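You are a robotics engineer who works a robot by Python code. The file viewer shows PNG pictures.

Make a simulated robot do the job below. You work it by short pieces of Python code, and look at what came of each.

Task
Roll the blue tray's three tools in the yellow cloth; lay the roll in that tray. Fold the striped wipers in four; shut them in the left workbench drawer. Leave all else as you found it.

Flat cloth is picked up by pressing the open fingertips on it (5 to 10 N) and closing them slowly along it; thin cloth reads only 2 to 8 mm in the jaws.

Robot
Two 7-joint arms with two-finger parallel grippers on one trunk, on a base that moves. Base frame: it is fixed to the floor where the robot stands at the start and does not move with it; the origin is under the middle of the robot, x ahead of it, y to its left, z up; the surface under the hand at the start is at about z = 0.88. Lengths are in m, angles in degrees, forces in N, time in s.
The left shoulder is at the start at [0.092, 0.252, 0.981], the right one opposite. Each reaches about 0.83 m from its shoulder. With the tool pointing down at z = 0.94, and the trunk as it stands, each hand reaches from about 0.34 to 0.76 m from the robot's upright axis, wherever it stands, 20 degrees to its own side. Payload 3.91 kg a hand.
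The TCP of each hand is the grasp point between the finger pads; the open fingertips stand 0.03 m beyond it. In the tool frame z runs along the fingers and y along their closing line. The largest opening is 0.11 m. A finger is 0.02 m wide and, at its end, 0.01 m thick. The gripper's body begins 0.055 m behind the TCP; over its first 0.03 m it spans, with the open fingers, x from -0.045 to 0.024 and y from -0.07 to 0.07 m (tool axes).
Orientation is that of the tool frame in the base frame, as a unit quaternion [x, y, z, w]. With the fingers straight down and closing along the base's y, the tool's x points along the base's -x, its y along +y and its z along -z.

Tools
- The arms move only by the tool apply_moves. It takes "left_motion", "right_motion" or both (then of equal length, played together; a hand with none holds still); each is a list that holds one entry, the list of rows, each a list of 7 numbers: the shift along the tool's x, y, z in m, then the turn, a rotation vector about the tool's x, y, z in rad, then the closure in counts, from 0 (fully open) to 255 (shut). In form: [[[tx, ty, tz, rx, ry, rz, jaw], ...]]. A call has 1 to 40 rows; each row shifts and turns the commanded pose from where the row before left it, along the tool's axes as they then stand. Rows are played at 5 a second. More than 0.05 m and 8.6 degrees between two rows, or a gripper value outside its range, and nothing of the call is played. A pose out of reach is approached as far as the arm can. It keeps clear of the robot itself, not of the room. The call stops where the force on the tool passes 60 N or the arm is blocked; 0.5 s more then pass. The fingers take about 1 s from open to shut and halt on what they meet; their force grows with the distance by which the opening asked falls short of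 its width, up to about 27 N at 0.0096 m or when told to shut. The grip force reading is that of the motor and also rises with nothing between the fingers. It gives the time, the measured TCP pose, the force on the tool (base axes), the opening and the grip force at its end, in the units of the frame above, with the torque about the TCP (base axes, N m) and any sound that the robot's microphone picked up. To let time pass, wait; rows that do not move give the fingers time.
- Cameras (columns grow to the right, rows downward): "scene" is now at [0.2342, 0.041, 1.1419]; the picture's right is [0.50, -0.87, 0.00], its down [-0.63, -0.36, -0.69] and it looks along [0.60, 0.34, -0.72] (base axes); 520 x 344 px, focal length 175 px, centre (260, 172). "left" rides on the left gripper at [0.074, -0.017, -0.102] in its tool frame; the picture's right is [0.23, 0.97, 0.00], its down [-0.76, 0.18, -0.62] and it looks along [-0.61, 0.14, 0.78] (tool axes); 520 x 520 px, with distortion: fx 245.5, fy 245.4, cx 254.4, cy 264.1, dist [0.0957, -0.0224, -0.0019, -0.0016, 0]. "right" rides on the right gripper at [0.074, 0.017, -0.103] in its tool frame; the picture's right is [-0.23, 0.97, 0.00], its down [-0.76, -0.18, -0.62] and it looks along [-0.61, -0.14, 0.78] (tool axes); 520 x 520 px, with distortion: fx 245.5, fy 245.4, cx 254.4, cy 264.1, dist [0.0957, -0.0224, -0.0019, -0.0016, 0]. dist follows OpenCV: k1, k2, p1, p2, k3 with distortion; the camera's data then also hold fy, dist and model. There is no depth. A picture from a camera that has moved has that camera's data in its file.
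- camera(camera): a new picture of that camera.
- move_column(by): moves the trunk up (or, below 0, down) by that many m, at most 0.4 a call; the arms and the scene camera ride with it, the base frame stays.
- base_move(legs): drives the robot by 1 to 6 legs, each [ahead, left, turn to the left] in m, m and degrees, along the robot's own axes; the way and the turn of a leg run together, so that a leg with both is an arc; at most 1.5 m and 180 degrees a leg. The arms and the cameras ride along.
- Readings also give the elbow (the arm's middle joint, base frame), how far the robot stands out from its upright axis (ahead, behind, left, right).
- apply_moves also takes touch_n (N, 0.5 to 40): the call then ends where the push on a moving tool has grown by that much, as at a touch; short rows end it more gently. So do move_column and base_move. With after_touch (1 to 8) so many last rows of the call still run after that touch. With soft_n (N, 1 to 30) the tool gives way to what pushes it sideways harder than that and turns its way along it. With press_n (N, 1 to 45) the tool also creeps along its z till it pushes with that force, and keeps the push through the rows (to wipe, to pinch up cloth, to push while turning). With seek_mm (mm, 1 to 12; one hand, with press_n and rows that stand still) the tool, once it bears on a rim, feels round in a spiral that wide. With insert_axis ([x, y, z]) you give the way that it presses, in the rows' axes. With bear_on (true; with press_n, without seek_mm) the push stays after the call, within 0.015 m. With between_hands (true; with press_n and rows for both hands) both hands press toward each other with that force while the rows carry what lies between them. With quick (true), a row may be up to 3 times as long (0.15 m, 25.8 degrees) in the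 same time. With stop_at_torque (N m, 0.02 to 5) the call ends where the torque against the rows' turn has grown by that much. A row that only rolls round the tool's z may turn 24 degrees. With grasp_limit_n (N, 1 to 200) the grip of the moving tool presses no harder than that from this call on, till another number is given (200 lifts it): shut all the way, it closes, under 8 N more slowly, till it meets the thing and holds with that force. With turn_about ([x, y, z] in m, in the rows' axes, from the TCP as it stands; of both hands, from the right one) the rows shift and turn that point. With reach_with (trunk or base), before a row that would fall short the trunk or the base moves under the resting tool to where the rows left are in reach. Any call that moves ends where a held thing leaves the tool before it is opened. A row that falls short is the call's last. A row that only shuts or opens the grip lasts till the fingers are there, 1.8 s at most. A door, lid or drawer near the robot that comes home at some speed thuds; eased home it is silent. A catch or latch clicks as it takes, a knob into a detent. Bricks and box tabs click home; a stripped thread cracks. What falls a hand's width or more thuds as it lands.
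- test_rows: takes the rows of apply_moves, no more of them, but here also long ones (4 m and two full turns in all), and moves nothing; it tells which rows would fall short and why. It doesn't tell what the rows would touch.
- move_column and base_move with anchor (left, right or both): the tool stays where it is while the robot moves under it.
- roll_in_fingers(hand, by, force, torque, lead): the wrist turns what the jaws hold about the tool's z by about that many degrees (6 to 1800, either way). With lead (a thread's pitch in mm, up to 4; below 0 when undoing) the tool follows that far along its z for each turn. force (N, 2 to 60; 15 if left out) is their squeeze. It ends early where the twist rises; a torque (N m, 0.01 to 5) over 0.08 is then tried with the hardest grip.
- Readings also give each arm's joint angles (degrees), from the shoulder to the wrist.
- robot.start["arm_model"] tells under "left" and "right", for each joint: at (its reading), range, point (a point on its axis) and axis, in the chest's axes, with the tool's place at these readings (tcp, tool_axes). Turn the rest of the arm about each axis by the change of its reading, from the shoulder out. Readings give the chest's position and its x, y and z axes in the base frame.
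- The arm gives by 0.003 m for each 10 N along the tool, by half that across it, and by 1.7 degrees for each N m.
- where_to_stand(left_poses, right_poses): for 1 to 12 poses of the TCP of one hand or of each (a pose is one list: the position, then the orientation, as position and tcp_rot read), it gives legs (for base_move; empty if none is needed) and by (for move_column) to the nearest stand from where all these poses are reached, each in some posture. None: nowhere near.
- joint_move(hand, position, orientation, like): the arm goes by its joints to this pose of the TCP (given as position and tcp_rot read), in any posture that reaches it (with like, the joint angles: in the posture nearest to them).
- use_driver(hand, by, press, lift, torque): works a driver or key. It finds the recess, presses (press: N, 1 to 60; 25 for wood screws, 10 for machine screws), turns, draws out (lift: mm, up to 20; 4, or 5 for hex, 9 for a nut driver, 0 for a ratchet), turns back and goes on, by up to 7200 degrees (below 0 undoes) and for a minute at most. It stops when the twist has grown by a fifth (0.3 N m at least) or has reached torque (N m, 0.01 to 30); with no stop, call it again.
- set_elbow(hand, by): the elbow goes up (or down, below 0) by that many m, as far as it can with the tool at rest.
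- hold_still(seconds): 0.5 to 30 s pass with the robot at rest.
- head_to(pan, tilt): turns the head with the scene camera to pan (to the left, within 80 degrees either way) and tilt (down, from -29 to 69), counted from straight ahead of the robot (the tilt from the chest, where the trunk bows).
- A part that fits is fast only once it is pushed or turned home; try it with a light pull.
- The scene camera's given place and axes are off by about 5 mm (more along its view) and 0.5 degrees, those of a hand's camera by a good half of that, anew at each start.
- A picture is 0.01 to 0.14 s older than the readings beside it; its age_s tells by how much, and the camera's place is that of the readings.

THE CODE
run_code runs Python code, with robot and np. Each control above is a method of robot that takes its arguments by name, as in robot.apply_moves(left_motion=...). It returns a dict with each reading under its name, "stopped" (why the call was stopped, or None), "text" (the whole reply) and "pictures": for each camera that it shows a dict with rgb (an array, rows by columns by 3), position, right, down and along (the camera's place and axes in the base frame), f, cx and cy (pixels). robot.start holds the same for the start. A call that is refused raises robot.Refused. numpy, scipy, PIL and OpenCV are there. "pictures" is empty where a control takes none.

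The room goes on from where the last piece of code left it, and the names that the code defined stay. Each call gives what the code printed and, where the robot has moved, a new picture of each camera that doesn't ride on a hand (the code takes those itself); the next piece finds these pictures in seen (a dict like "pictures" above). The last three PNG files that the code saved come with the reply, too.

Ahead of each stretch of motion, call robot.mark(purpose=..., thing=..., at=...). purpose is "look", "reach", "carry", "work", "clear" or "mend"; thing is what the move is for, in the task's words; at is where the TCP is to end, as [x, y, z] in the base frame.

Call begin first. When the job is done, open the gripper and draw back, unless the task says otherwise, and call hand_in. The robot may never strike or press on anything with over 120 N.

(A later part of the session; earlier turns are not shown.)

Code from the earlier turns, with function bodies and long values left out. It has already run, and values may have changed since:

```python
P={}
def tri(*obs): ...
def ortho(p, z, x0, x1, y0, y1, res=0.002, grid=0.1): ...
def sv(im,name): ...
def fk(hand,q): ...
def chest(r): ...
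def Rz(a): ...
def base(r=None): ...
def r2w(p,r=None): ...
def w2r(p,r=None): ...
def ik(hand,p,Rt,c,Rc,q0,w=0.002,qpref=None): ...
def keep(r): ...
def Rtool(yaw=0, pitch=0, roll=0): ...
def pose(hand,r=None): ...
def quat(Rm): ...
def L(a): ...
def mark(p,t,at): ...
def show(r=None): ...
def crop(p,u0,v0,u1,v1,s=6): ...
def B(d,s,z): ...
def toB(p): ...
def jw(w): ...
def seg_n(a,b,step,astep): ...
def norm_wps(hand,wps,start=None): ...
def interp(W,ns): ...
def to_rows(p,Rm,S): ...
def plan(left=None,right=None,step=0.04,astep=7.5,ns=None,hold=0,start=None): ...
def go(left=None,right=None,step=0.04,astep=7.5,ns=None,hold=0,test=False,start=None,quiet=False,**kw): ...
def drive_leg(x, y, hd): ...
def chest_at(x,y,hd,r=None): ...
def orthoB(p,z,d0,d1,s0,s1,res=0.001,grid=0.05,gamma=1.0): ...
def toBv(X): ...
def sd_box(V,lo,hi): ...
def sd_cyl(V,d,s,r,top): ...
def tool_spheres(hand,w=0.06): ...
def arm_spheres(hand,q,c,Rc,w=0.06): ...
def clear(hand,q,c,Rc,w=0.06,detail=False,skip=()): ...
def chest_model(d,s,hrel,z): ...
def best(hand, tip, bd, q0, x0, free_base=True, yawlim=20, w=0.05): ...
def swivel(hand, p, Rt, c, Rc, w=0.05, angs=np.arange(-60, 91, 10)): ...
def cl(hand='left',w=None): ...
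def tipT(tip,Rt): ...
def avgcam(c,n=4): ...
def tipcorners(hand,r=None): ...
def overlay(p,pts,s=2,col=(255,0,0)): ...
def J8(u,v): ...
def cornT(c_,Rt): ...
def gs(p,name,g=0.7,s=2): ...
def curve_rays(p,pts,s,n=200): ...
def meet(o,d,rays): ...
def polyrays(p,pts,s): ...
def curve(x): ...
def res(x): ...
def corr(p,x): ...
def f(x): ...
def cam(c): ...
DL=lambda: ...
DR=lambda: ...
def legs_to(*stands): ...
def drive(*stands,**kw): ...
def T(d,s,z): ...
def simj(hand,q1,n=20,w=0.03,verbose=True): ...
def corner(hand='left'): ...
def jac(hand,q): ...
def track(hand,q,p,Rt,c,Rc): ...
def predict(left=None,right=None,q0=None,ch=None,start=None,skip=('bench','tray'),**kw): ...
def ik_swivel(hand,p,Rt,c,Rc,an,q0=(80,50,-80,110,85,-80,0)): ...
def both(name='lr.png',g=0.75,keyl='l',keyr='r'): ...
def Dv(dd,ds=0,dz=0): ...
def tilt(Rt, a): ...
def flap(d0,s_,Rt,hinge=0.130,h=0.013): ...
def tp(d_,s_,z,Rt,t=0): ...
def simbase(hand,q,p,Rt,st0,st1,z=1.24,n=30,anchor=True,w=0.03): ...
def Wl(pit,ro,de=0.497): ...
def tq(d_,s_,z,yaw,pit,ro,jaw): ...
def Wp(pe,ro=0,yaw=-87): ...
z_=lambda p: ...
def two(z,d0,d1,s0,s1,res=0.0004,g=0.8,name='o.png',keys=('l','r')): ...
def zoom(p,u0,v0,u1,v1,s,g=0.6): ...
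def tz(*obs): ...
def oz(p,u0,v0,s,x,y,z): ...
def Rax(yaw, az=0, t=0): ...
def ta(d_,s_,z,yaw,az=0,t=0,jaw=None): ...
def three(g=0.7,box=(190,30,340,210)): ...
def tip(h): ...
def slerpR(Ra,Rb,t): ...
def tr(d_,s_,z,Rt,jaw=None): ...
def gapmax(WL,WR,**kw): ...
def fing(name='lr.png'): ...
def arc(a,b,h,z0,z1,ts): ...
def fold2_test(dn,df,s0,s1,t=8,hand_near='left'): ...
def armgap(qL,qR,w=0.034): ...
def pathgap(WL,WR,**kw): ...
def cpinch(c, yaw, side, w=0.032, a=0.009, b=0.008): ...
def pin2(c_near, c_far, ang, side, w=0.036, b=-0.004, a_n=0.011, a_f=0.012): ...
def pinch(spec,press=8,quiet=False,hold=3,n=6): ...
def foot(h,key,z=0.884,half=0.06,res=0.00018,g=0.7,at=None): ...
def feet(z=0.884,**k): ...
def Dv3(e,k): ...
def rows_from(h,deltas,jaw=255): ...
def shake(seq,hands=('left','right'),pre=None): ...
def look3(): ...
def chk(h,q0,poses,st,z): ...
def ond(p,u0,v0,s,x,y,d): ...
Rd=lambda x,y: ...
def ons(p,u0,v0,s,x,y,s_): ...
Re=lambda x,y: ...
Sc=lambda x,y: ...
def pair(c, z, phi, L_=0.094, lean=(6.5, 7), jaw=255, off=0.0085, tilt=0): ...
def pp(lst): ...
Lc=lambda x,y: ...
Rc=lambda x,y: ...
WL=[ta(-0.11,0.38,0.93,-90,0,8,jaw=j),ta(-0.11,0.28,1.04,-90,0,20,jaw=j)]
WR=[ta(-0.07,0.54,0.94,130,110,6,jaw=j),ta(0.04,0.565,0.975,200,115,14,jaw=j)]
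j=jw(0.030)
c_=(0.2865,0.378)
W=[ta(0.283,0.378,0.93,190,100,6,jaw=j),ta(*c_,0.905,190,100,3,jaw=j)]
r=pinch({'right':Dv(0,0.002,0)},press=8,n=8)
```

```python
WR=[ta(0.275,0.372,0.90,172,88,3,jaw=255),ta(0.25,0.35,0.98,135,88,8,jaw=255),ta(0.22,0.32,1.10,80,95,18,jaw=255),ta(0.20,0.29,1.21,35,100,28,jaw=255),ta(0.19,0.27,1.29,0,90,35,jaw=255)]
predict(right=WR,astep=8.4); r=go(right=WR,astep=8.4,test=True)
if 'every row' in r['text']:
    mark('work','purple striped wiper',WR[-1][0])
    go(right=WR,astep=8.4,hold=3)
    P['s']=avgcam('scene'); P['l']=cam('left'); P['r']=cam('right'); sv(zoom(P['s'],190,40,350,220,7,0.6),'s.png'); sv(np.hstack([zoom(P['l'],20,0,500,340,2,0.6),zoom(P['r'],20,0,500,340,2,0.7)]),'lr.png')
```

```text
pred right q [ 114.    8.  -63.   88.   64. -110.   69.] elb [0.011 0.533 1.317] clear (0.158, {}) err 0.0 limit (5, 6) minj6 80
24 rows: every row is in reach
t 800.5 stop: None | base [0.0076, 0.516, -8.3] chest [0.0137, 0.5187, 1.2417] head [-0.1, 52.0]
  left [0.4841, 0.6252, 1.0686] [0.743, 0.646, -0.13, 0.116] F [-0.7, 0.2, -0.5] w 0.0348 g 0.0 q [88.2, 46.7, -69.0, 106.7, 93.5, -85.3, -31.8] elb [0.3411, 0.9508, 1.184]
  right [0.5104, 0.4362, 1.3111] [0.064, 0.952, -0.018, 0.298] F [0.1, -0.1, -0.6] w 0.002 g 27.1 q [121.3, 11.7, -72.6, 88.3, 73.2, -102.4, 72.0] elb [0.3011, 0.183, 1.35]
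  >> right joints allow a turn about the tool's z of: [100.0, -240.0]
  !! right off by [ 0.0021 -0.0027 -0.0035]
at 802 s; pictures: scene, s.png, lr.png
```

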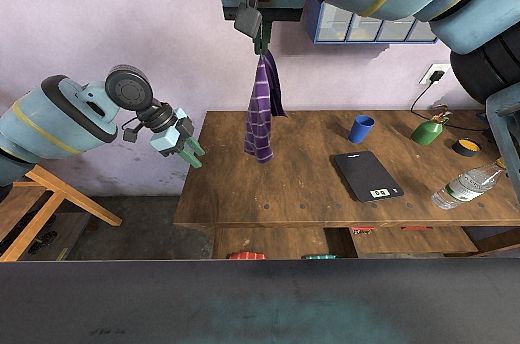

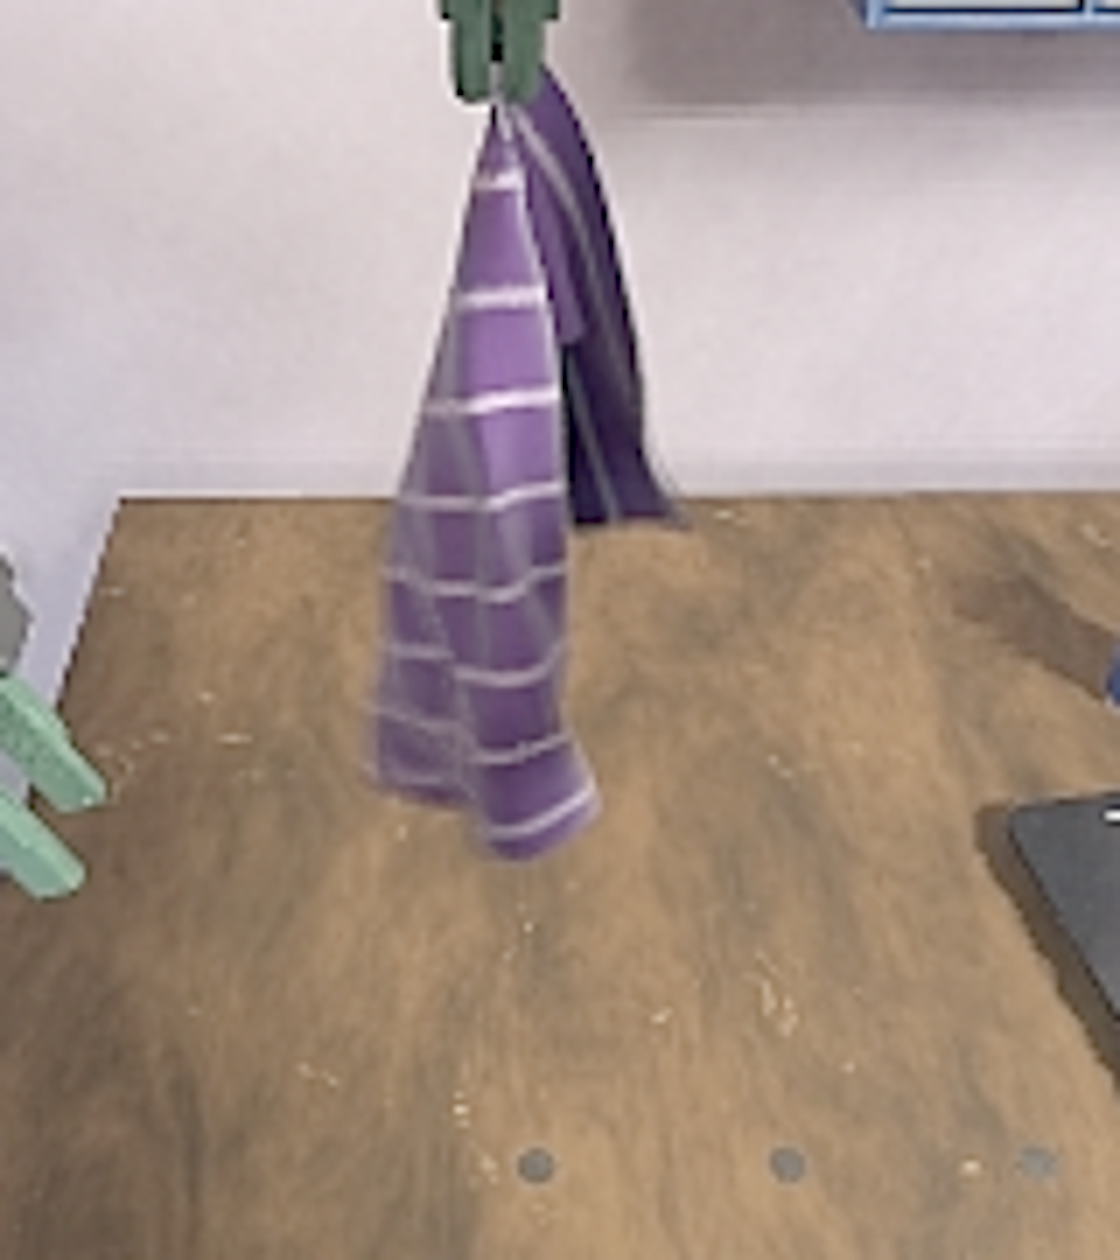

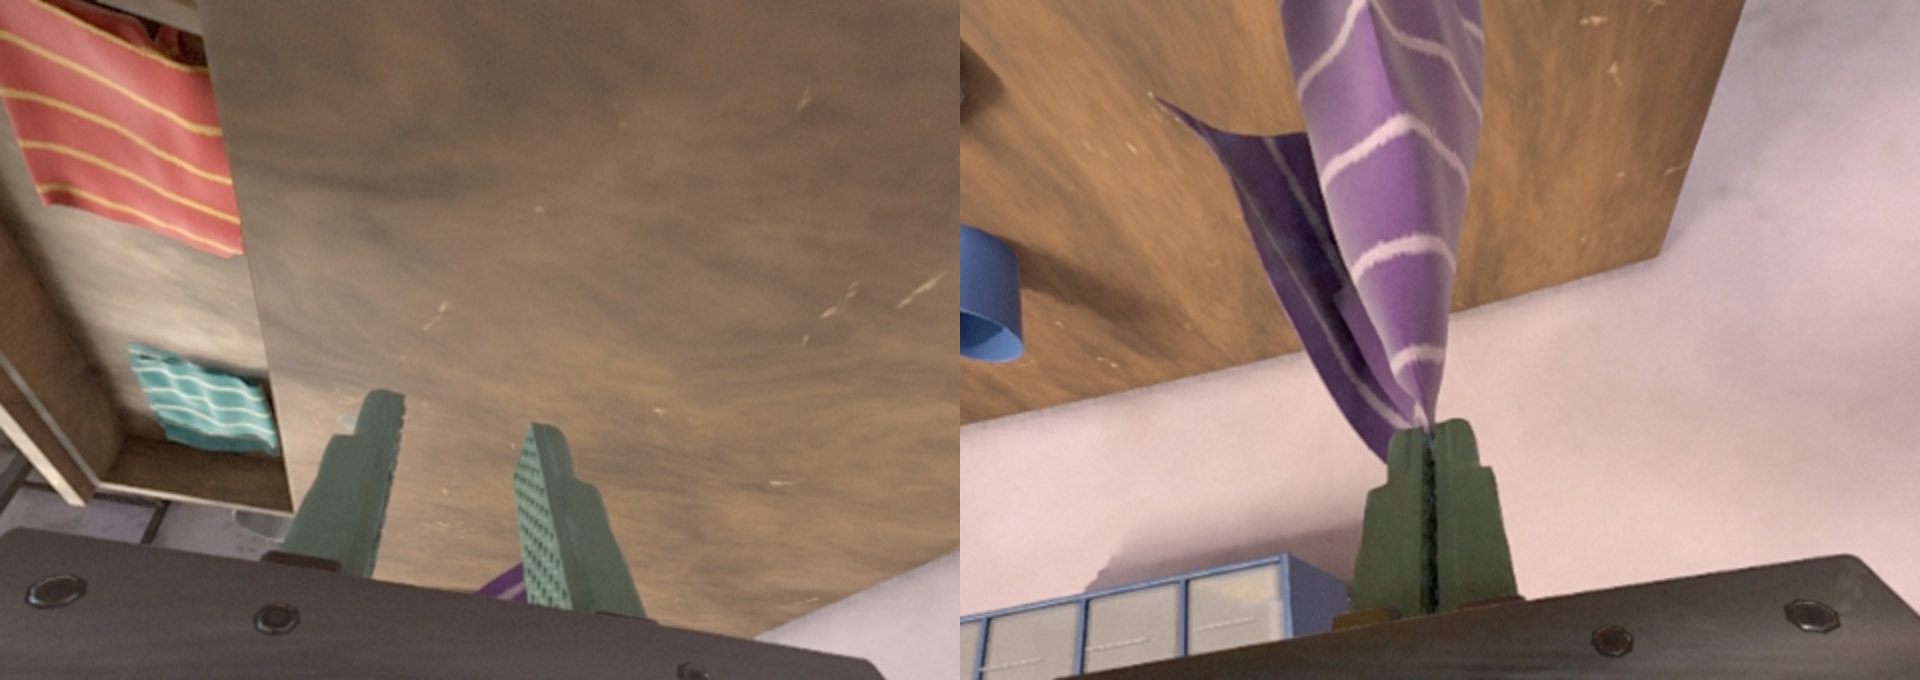

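```python
P['s']=cam('scene'); P['r']=cam('right')
sv(np.hstack([zoom(P['s'],255,80,305,130,16,0.5),zoom(P['r'],100,20,200,120,8,0.5)]),'a.png'); print(toB(tip('right')))
```

```text
[0.1923 0.2723 1.2865]
at 804 s; pictures: a.png
```

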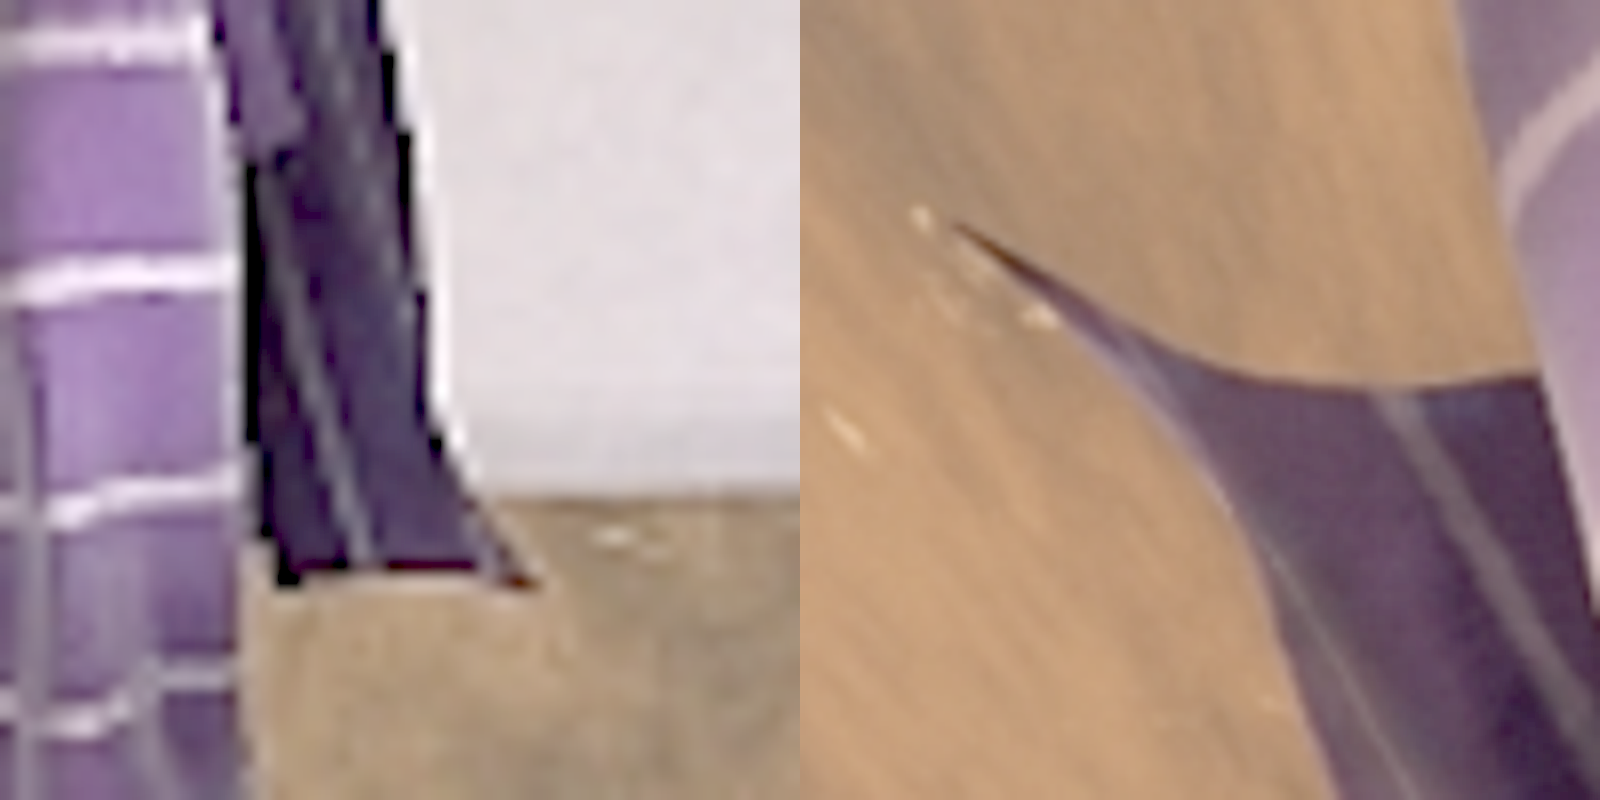

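```python
Sc=lambda x,y:(P['s'],255,80,16,x,y); Rc=lambda x,y:(P['r'],100,20,8,x-800,y)
print('Cs',tz(Sc(542,587),Rc(950,222)))
print('stripe1 end',tz(Sc(490,578),Rc(1105,325)))
print('stripe2 end',tz(Sc(362,565),Rc(1392,388)))
print('edge pt',tz(Sc(432,440),Rc(1255,560)))
```

```text
Cs (array([0.1582, 0.3356, 1.1593]), [0.0053, 0.0053])
stripe1 end (array([0.1711, 0.3306, 1.1525]), [0.0062, 0.0062])
stripe2 end (array([0.1885, 0.3127, 1.1427]), [0.0061, 0.0061])
edge pt (array([0.1767, 0.3207, 1.1736]), [0.007, 0.007])
at 804 s; pictures: none, as the robot has not moved
```

```python
def onlen(obs,p0,Ln):
    a=oz(*obs,0.0); o=toB(obs[0]['position']); u=(a-o)/np.linalg.norm(a-o); b=(o-p0)@u; c=np.sum((o-p0)**2)-Ln**2
    return (o+u*(-b+np.sqrt(b*b-c))).round(4)
t0=toB(tip('right'))
for nm,s_,r_,Ln in [('Cs',Sc(542,587),Rc(950,222),0.25),('st1',Sc(490,578),Rc(1105,325),0.25),('st2',Sc(362,565),Rc(1392,388),0.255),('edge',Sc(432,440),Rc(1255,560),0.205)]:
    print(nm,onlen(s_,t0-[0,0.009,0],Ln),onlen(r_,t0,Ln))
print(toB(P['s']['position']),toB(P['r']['position']))
```

```text
Cs [0.2814 0.3559 1.072 ] [0.2129 0.383  1.0632]
st1 [0.2871 0.3461 1.0704] [0.2282 0.3737 1.0608]
st2 [0.3019 0.3214 1.0637] [0.251  0.3463 1.0496]
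edge [0.2735 0.3291 1.1101] [0.2295 0.356  1.103 ]
[-0.2114  0.2567  1.4095] [0.0538 0.257  1.3536]
at 804 s; pictures: none, as the robot has not moved
```

```python
jl=jw(0.045)
for WR,WL in [([ta(0.23,0.33,1.27,-70,20,30,jaw=255)],[tq(0.13,0.20,1.14,-55,75,0,jl)]),([ta(0.23,0.33,1.27,-65,45,28,jaw=255)],[tq(0.13,0.20,1.14,-55,80,0,jl)]),([ta(0.25,0.36,1.25,-70,30,25,jaw=255)],[tq(0.15,0.23,1.12,-60,75,0,jl)])]:
    predict(WL,WR); print(pathgap(WL,WR)); go(left=WL,right=WR,test=True)
```

```text
pred left q [ 64.  52. -53. 132.  49. -36.  25.] elb [-0.118 -0.242  1.109] clear (0.423, {}) err 0.0 limit (12, 4) minj6 36
  pred right q [ 131.   -8. -100.   42.   90. -115.  111.] elb [-0.02   0.437  1.385] clear (0.21, {}) err 0.0 limit (0, 6) minj6 105
(0.144, 7)
10 rows: every row is in reach
  pred left q [ 58.  51. -50. 132.  45. -31.  25.] elb [-0.13  -0.24   1.091] clear (0.424, {}) err 0.0001 limit (12, 4) minj6 31
  pred right q [ 124.    3.  -80.   63.   75. -115.  117.] elb [-0.001  0.501  1.359] clear (0.219, {}) err 0.0 limit (0, 6) minj6 104
(0.159, 7)
10 rows: every row is in reach
  pred left q [ 64.  46. -56. 123.  57. -33.  13.] elb [-0.097 -0.216  1.095] clear (0.389, {}) err 0.0 limit (21, 4) minj6 33
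  pred right q [ 123.    2.  -85.   52.   77. -114.  113.] elb [0.001 0.492 1.355] clear (0.174, {}) err 0.0 limit (1, 6) minj6 104
(0.157, 5)
10 rows: every row is in reach
at 804 s; pictures: scene
```

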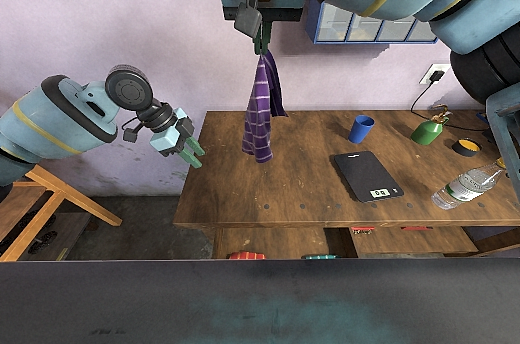

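```python
WR=[ta(0.24,0.33,1.25,-68,35,28,jaw=255)]; WL=[tq(0.11,0.15,1.09,-70,50,0,jl),tq(0.10,0.205,1.125,-48,76,0,jl)]
WR=[ta(0.215,0.30,1.27,-34,62,31,jaw=255)]+WR
r=go(left=WL,right=WR,astep=6,test=True)
if 'every row' in r['text']:
    mark('reach','purple striped wiper',tq(0.18,0.29,1.125,-48,76,0)[0])
    go(left=WL,right=WR,astep=6,hold=4); robot.hold_still(seconds=1.5)
    P['s']=cam('scene'); P['l']=cam('left'); P['r']=cam('right'); sv(zoom(P['s'],220,40,350,190,8,0.55),'s.png'); sv(np.hstack([zoom(P['l'],20,0,500,340,2,0.55),zoom(P['r'],20,0,500,340,2,0.6)]),'lr.png')
```

```text
13 rows: every row is in reach
Traceback (most recent call last):
  File "code268", line 5, in <module>
    mark('reach','purple striped wiper',tq(0.18,0.29,1.125,-48,76,0)[0])
                                        ~~^^^^^^^^^^^^^^^^^^^^^^^^^^
TypeError: tq() missing 1 required positional argument: 'jaw'
at 804 s; pictures: scene
```

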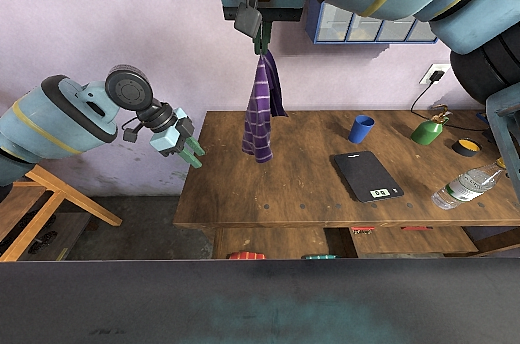

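```python
mark('reach','purple striped wiper',tq(0.18,0.29,1.125,-48,76,0,jl)[0])
go(left=WL,right=WR,astep=6,hold=4); robot.hold_still(seconds=1.5)
P['s']=cam('scene'); P['l']=cam('left'); P['r']=cam('right'); sv(zoom(P['s'],220,40,350,190,8,0.55),'s.png'); sv(np.hstack([zoom(P['l'],20,0,500,340,2,0.55),zoom(P['r'],20,0,500,340,2,0.6)]),'lr.png'); print(toB(tip('left')),toB(tip('right')))
```

```text
t 807.1 stop: None | base [0.0076, 0.516, -8.3] chest [0.0133, 0.5188, 1.2423] head [-0.1, 52.0]
  left [0.4282, 0.5368, 1.1322] [0.366, 0.698, -0.287, 0.545] F [-1.1, 0.2, -0.8] w 0.0449 g 0.1 q [54.7, 49.0, -50.8, 140.6, 28.0, -45.9, 39.8] elb [0.2711, 0.9749, 1.0749]
  right [0.5605, 0.3828, 1.2764] [0.593, 0.769, -0.1, 0.218] F [-0.3, 0.2, -0.4] w 0.002 g 26.9 q [129.5, -0.3, -97.6, 55.5, 89.1, -107.2, 116.9] elb [0.2971, 0.2552, 1.3838]
  >> left joints allow a turn about the tool's z of: [300.0, -190.0]
  >> right joints allow a turn about the tool's z of: [50.0, -280.0]
[0.1001 0.2049 1.125 ] [0.2398 0.3303 1.2498]
at 809 s; pictures: scene, s.png, lr.png
```

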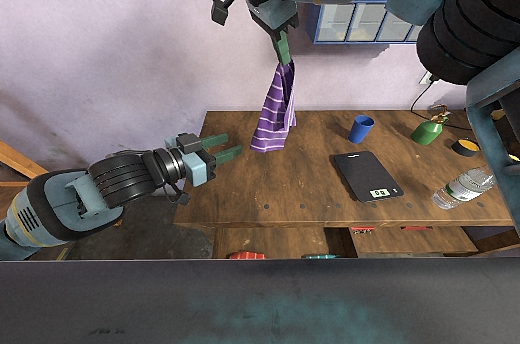

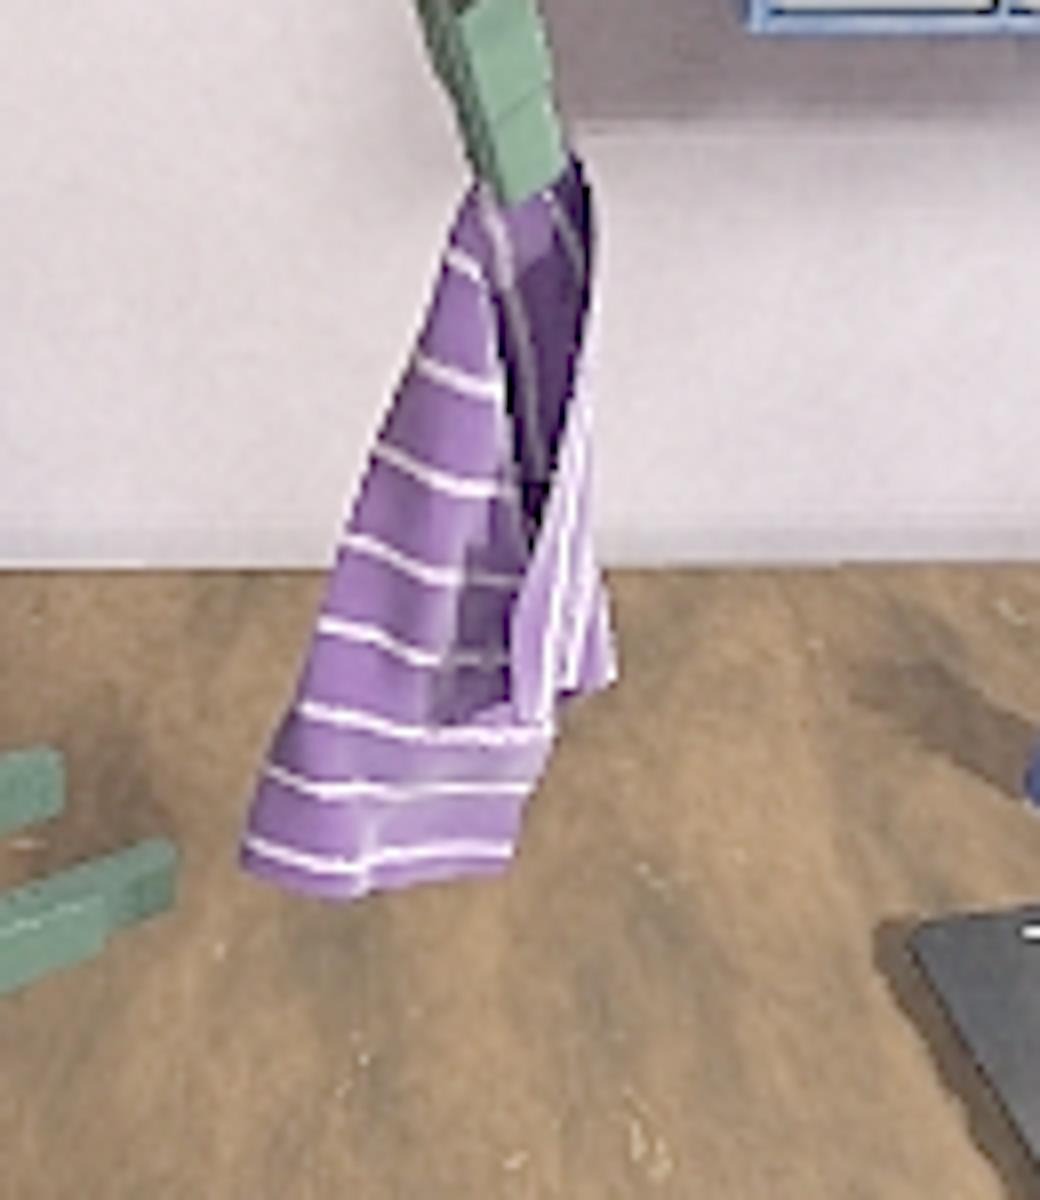

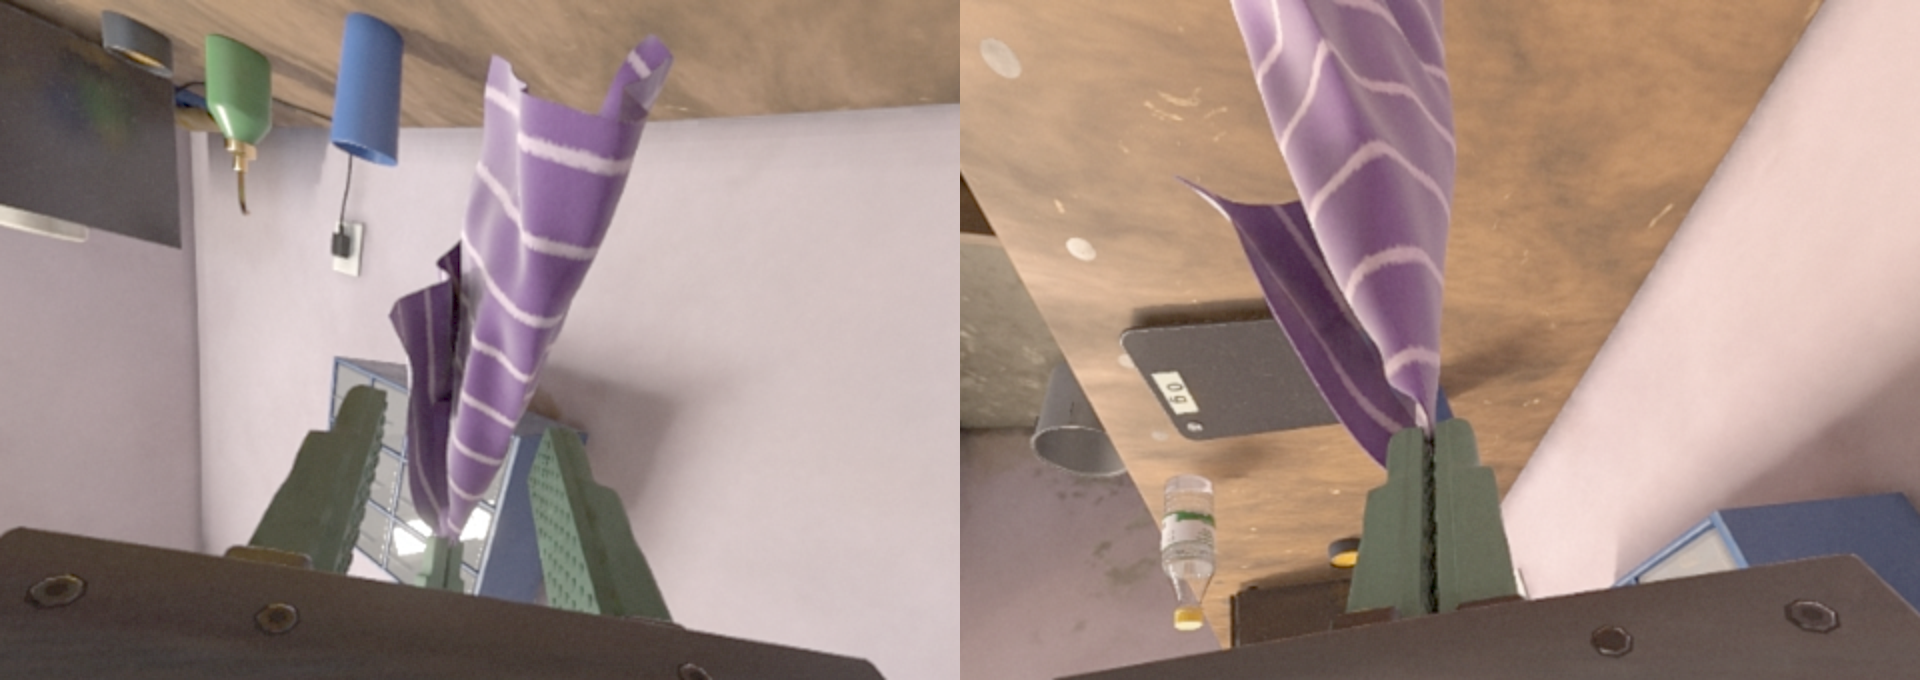

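```python
P['s']=cam('scene'); P['l']=cam('left'); P['r']=cam('right')
sv(np.hstack([zoom(P['l'],195,100,275,200,8,0.5),zoom(P['r'],110,60,190,160,8,0.5),zoom(P['s'],270,90,310,140,16,0.6)]),'a.png')
```

```text
at 809 s; pictures: a.png
```

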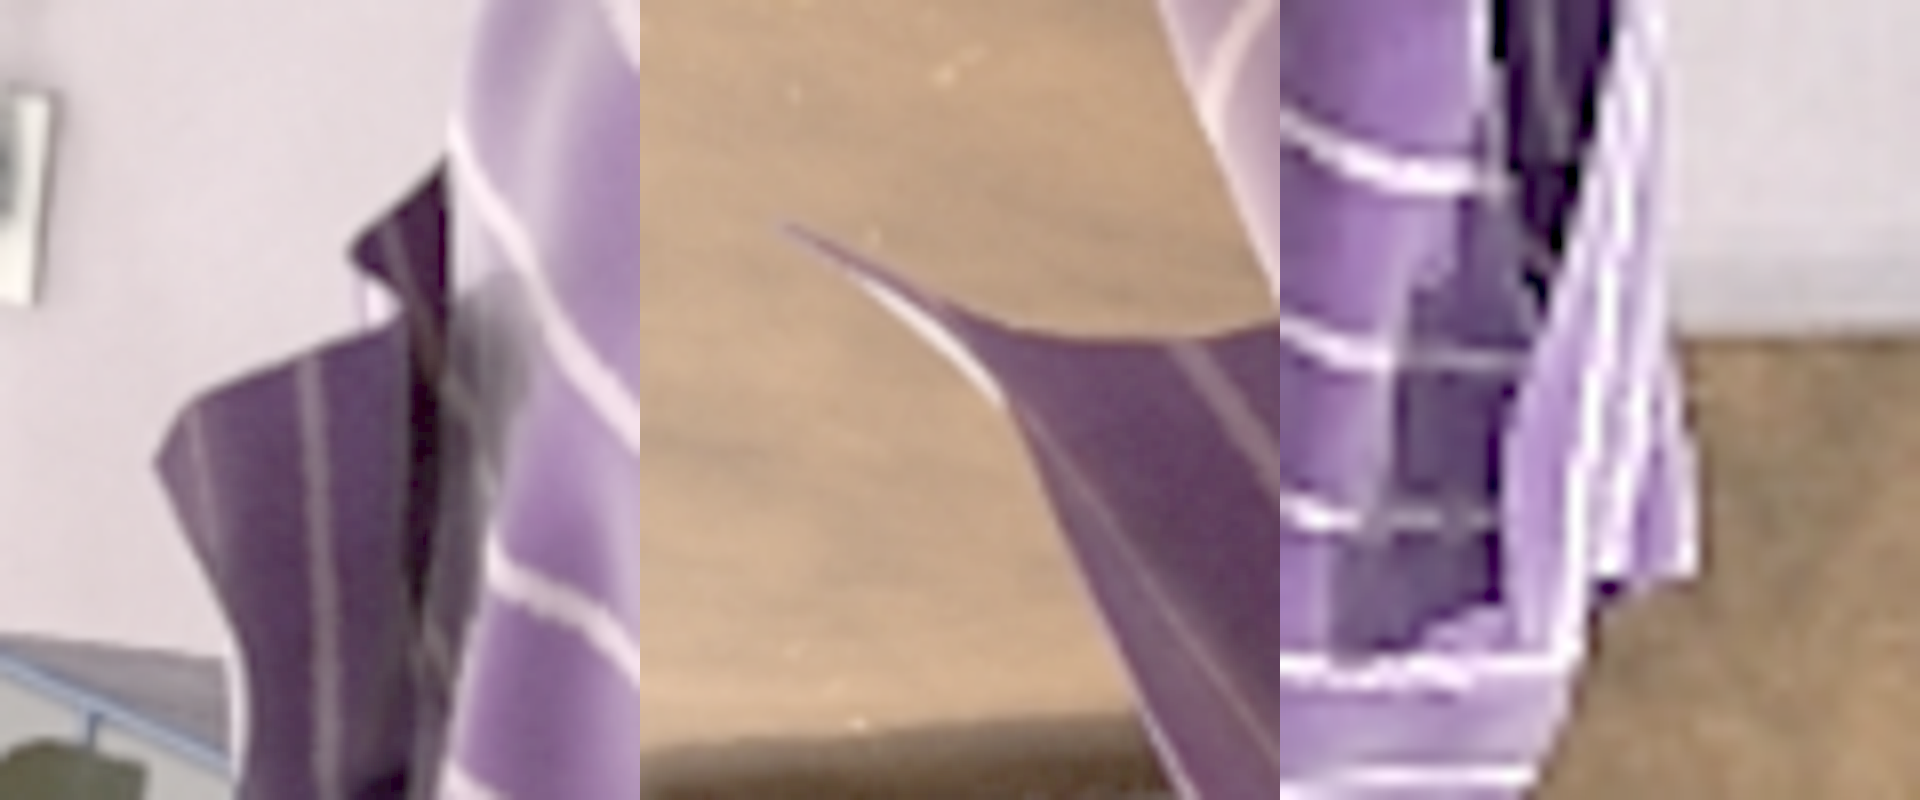

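```python
Lc=lambda x,y:(P['l'],195,100,8,x,y); Rc=lambda x,y:(P['r'],110,60,8,x-640,y); Sc=lambda x,y:(P['s'],270,90,16,x-1280,y)
Pr=dict(P['r']); Pr['position']=np.array(P['r']['position'])-Dv(0,0.009,0); Rc=lambda x,y:(Pr,110,60,8,x-640,y)
print('Cs',tz(Lc(155,462),Rc(778,222)),tz(Lc(155,462),Sc(1520,650)))
print('st1',tz(Lc(190,402),Rc(925,292)))
print('st2',tz(Lc(308,358),Rc(1182,340)),tz(Lc(308,358),Sc(1612,575)))
print('edge',tz(Lc(228,640),Rc(1005,410)))
S2=lambda x,y:(P['s'],220,40,8,x,y); L2=lambda x,y:(P['l'],20,0,2,x,y)
print('K',tz(L2(497,55),S2(510,875)),'K2',tz(L2(657,36),S2(242,862)),'front',tz(L2(580,115),S2(345,897)))
```

```text
Cs (array([0.1657, 0.3337, 1.1038]), [0.0007, 0.0007]) (array([0.1646, 0.3295, 1.1058]), [0.003, 0.003])
st1 (array([0.1774, 0.343 , 1.0963]), [0.0008, 0.0008])
st2 (array([0.2033, 0.3505, 1.0875]), [0.0011, 0.0011]) (array([0.2063, 0.3521, 1.0896]), [0.0028, 0.0028])
edge (array([0.1845, 0.3364, 1.1248]), [0.0009, 0.0009])
K (array([0.2187, 0.3432, 0.9839]), [0.0015, 0.0015]) K2 (array([0.1963, 0.2339, 1.004 ]), [0.0102, 0.0102]) front (array([0.1879, 0.2674, 1.0126]), [0.0065, 0.0065])
at 809 s; pictures: none, as the robot has not moved
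```

```python
jl=jw(0.034)
g=tq(0.184,0.340,1.100,-32,60,0,jl); pre=(g[0]-0.05*g[1][:,2],g[1],jl); pre2=(g[0]-0.025*g[1][:,2],g[1],jl)
WL=[pre,pre2]
predict(left=WL+[g]); print(pathgap(WL+[g],None)); r=go(left=WL+[g],test=True)
if 'every row' in r['text']:
    go(left=WL,step=0.03)
    P['s']=cam('scene'); P['l']=cam('left'); P['r']=cam('right')
    sv(np.hstack([zoom(P['l'],150,100,350,300,4,0.5),zoom(P['r'],60,20,260,220,4,0.55)]),'a.png'); sv(zoom(P['s'],220,60,330,170,8,0.55),'s.png')
```

```text
pred left q [ 70.  12. -62. 113.  19. -79.  47.] elb [-0.018 -0.034  1.072] clear (0.32, {}) err 0.0 limit (6, 4) minj6 59
(0.109, 5)
6 rows: every row is in reach
t 810.9 stop: None | base [0.0076, 0.516, -8.3] chest [0.0129, 0.5188, 1.2423] head [-0.1, 52.0]
  left [0.4734, 0.398, 1.1272] [0.295, 0.815, -0.169, 0.47] F [-0.9, 0.4, -0.5] w 0.0359 g 0.1 q [70.9, 13.2, -61.1, 117.7, 20.2, -82.6, 47.9] elb [0.3601, 0.774, 1.0751]
  right [0.5602, 0.3828, 1.2767] [0.593, 0.769, -0.1, 0.218] F [-0.1, 0.2, -0.5] w 0.002 g 26.9 q [129.6, -0.3, -97.6, 55.5, 89.1, -107.2, 116.9] elb [0.2971, 0.2552, 1.3838]
  >> left joints allow a turn about the tool's z of: [280.0, -100.0]
at 812 s; pictures: scene, a.png, s.png
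```

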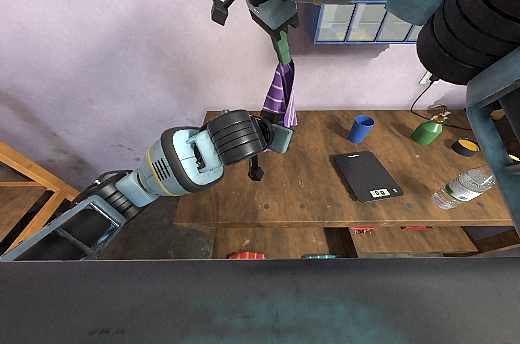

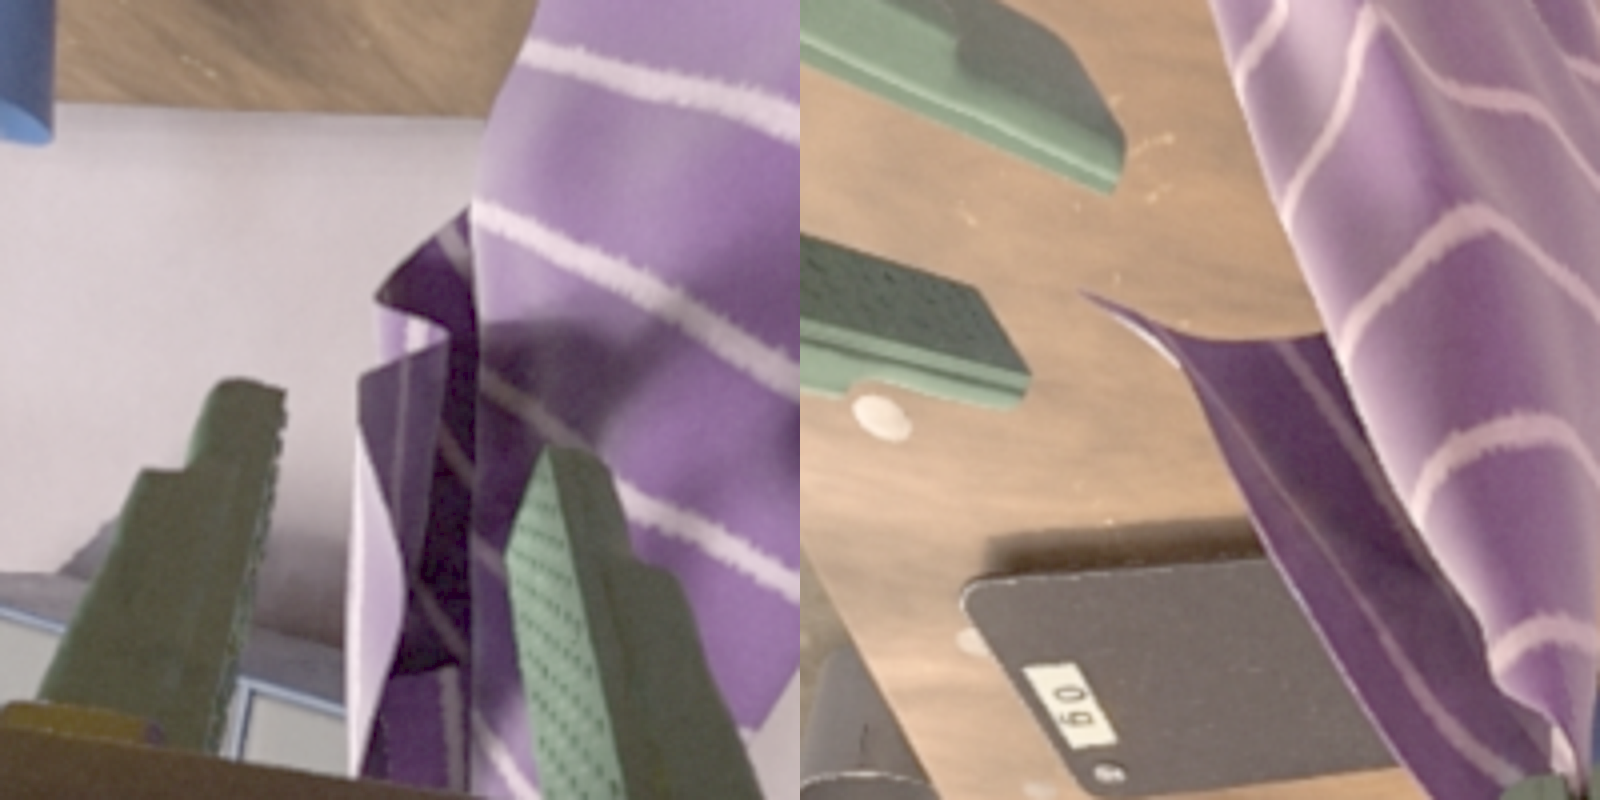

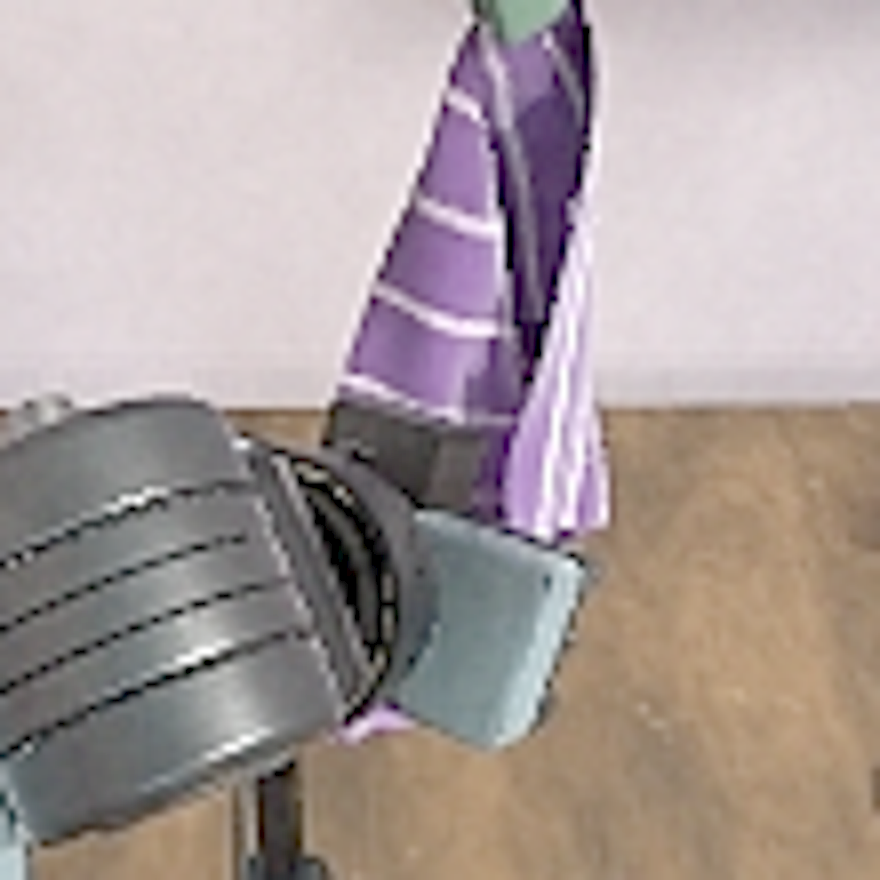

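```python
import inspect
show()
print(toB(tip('left')),toB(tip('right')),base())
```

```text
t 810.9 stop: None | base [0.0076, 0.516, -8.3] chest [0.0129, 0.5188, 1.2423] head [-0.1, 52.0]
  left [0.4734, 0.398, 1.1272] [0.295, 0.815, -0.169, 0.47] F [-0.9, 0.4, -0.5] w 0.0359 g 0.1 q [70.9, 13.2, -61.1, 117.7, 20.2, -82.6, 47.9] elb [0.3601, 0.774, 1.0751]
  right [0.5602, 0.3828, 1.2767] [0.593, 0.769, -0.1, 0.218] F [-0.1, 0.2, -0.5] w 0.002 g 26.9 q [129.6, -0.3, -97.6, 55.5, 89.1, -107.2, 116.9] elb [0.2971, 0.2552, 1.3838]
  >> left joints allow a turn about the tool's z of: [280.0, -100.0]
[0.1654 0.3289 1.1122] [0.2395 0.3303 1.2501] (array([0.0076, 0.516 , 0.    ]), array([[ 0.9895,  0.1444,  0.    ],
       [-0.1444,  0.9895, -0.    ],
       [-0.    ,  0.    ,  1.    ]]), -8.3)
at 812 s; pictures: none, as the robot has not moved
```

```python
both()
P['s']=cam('scene')
sv(zoom(P['s'],130,0,400,240,4,0.8),'s.png')
print(jl, g[0], toB(g[0]))
```

```text
176.1818181818182 [0.4903 0.3845 1.115 ] [0.162  0.3262 1.115 ]
at 812 s; pictures: lr.png, s.png
```

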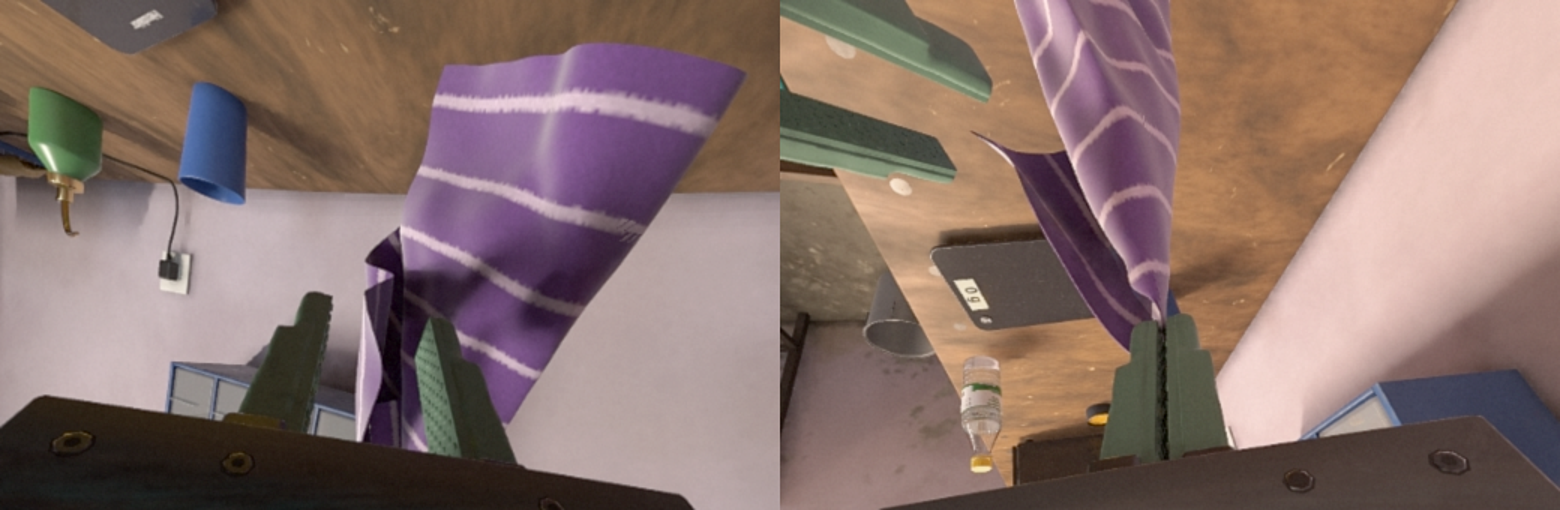

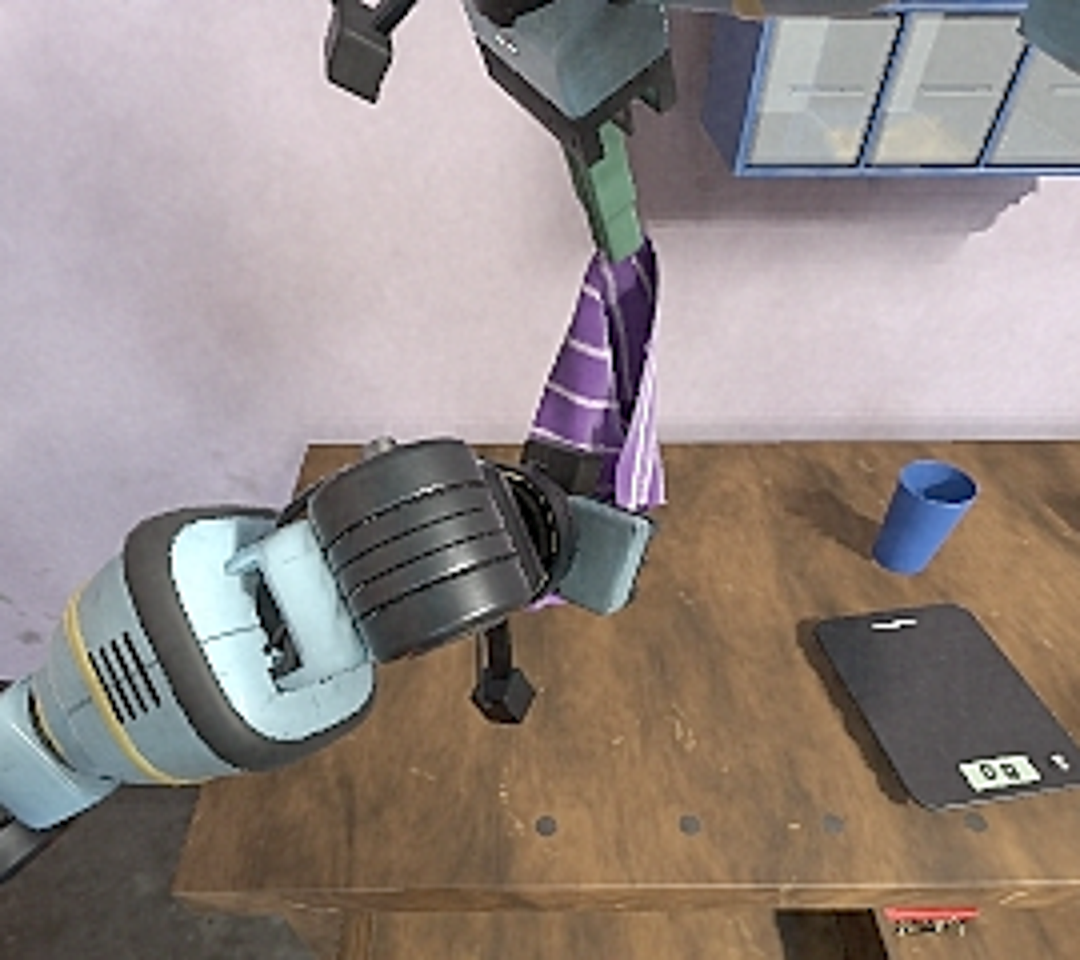

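```python
mark('reach','purple wiper corner',g[0])
go(left=[g,(g[0],g[1],255)],ns=[3,3],hold=1)
both()
```

```text
t 814.5 stop: None | base [0.0076, 0.516, -8.3] chest [0.0132, 0.5188, 1.2423] head [-0.1, 52.0]
  left [0.4904, 0.3844, 1.1153] [0.292, 0.816, -0.166, 0.471] F [-0.8, 0.4, -0.3] w 0.0017 g 26.8 q [70.6, 11.5, -61.8, 112.6, 18.8, -79.3, 47.1] elb [0.359, 0.765, 1.0731]
  right [0.5605, 0.3828, 1.2765] [0.593, 0.769, -0.1, 0.218] F [0.0, 0.2, -0.4] w 0.002 g 26.9 q [129.5, -0.3, -97.6, 55.5, 89.1, -107.2, 116.9] elb [0.2971, 0.2552, 1.3838]
  >> left joints allow a turn about the tool's z of: [270.0, -100.0]
at 815 s; pictures: scene, lr.png
```

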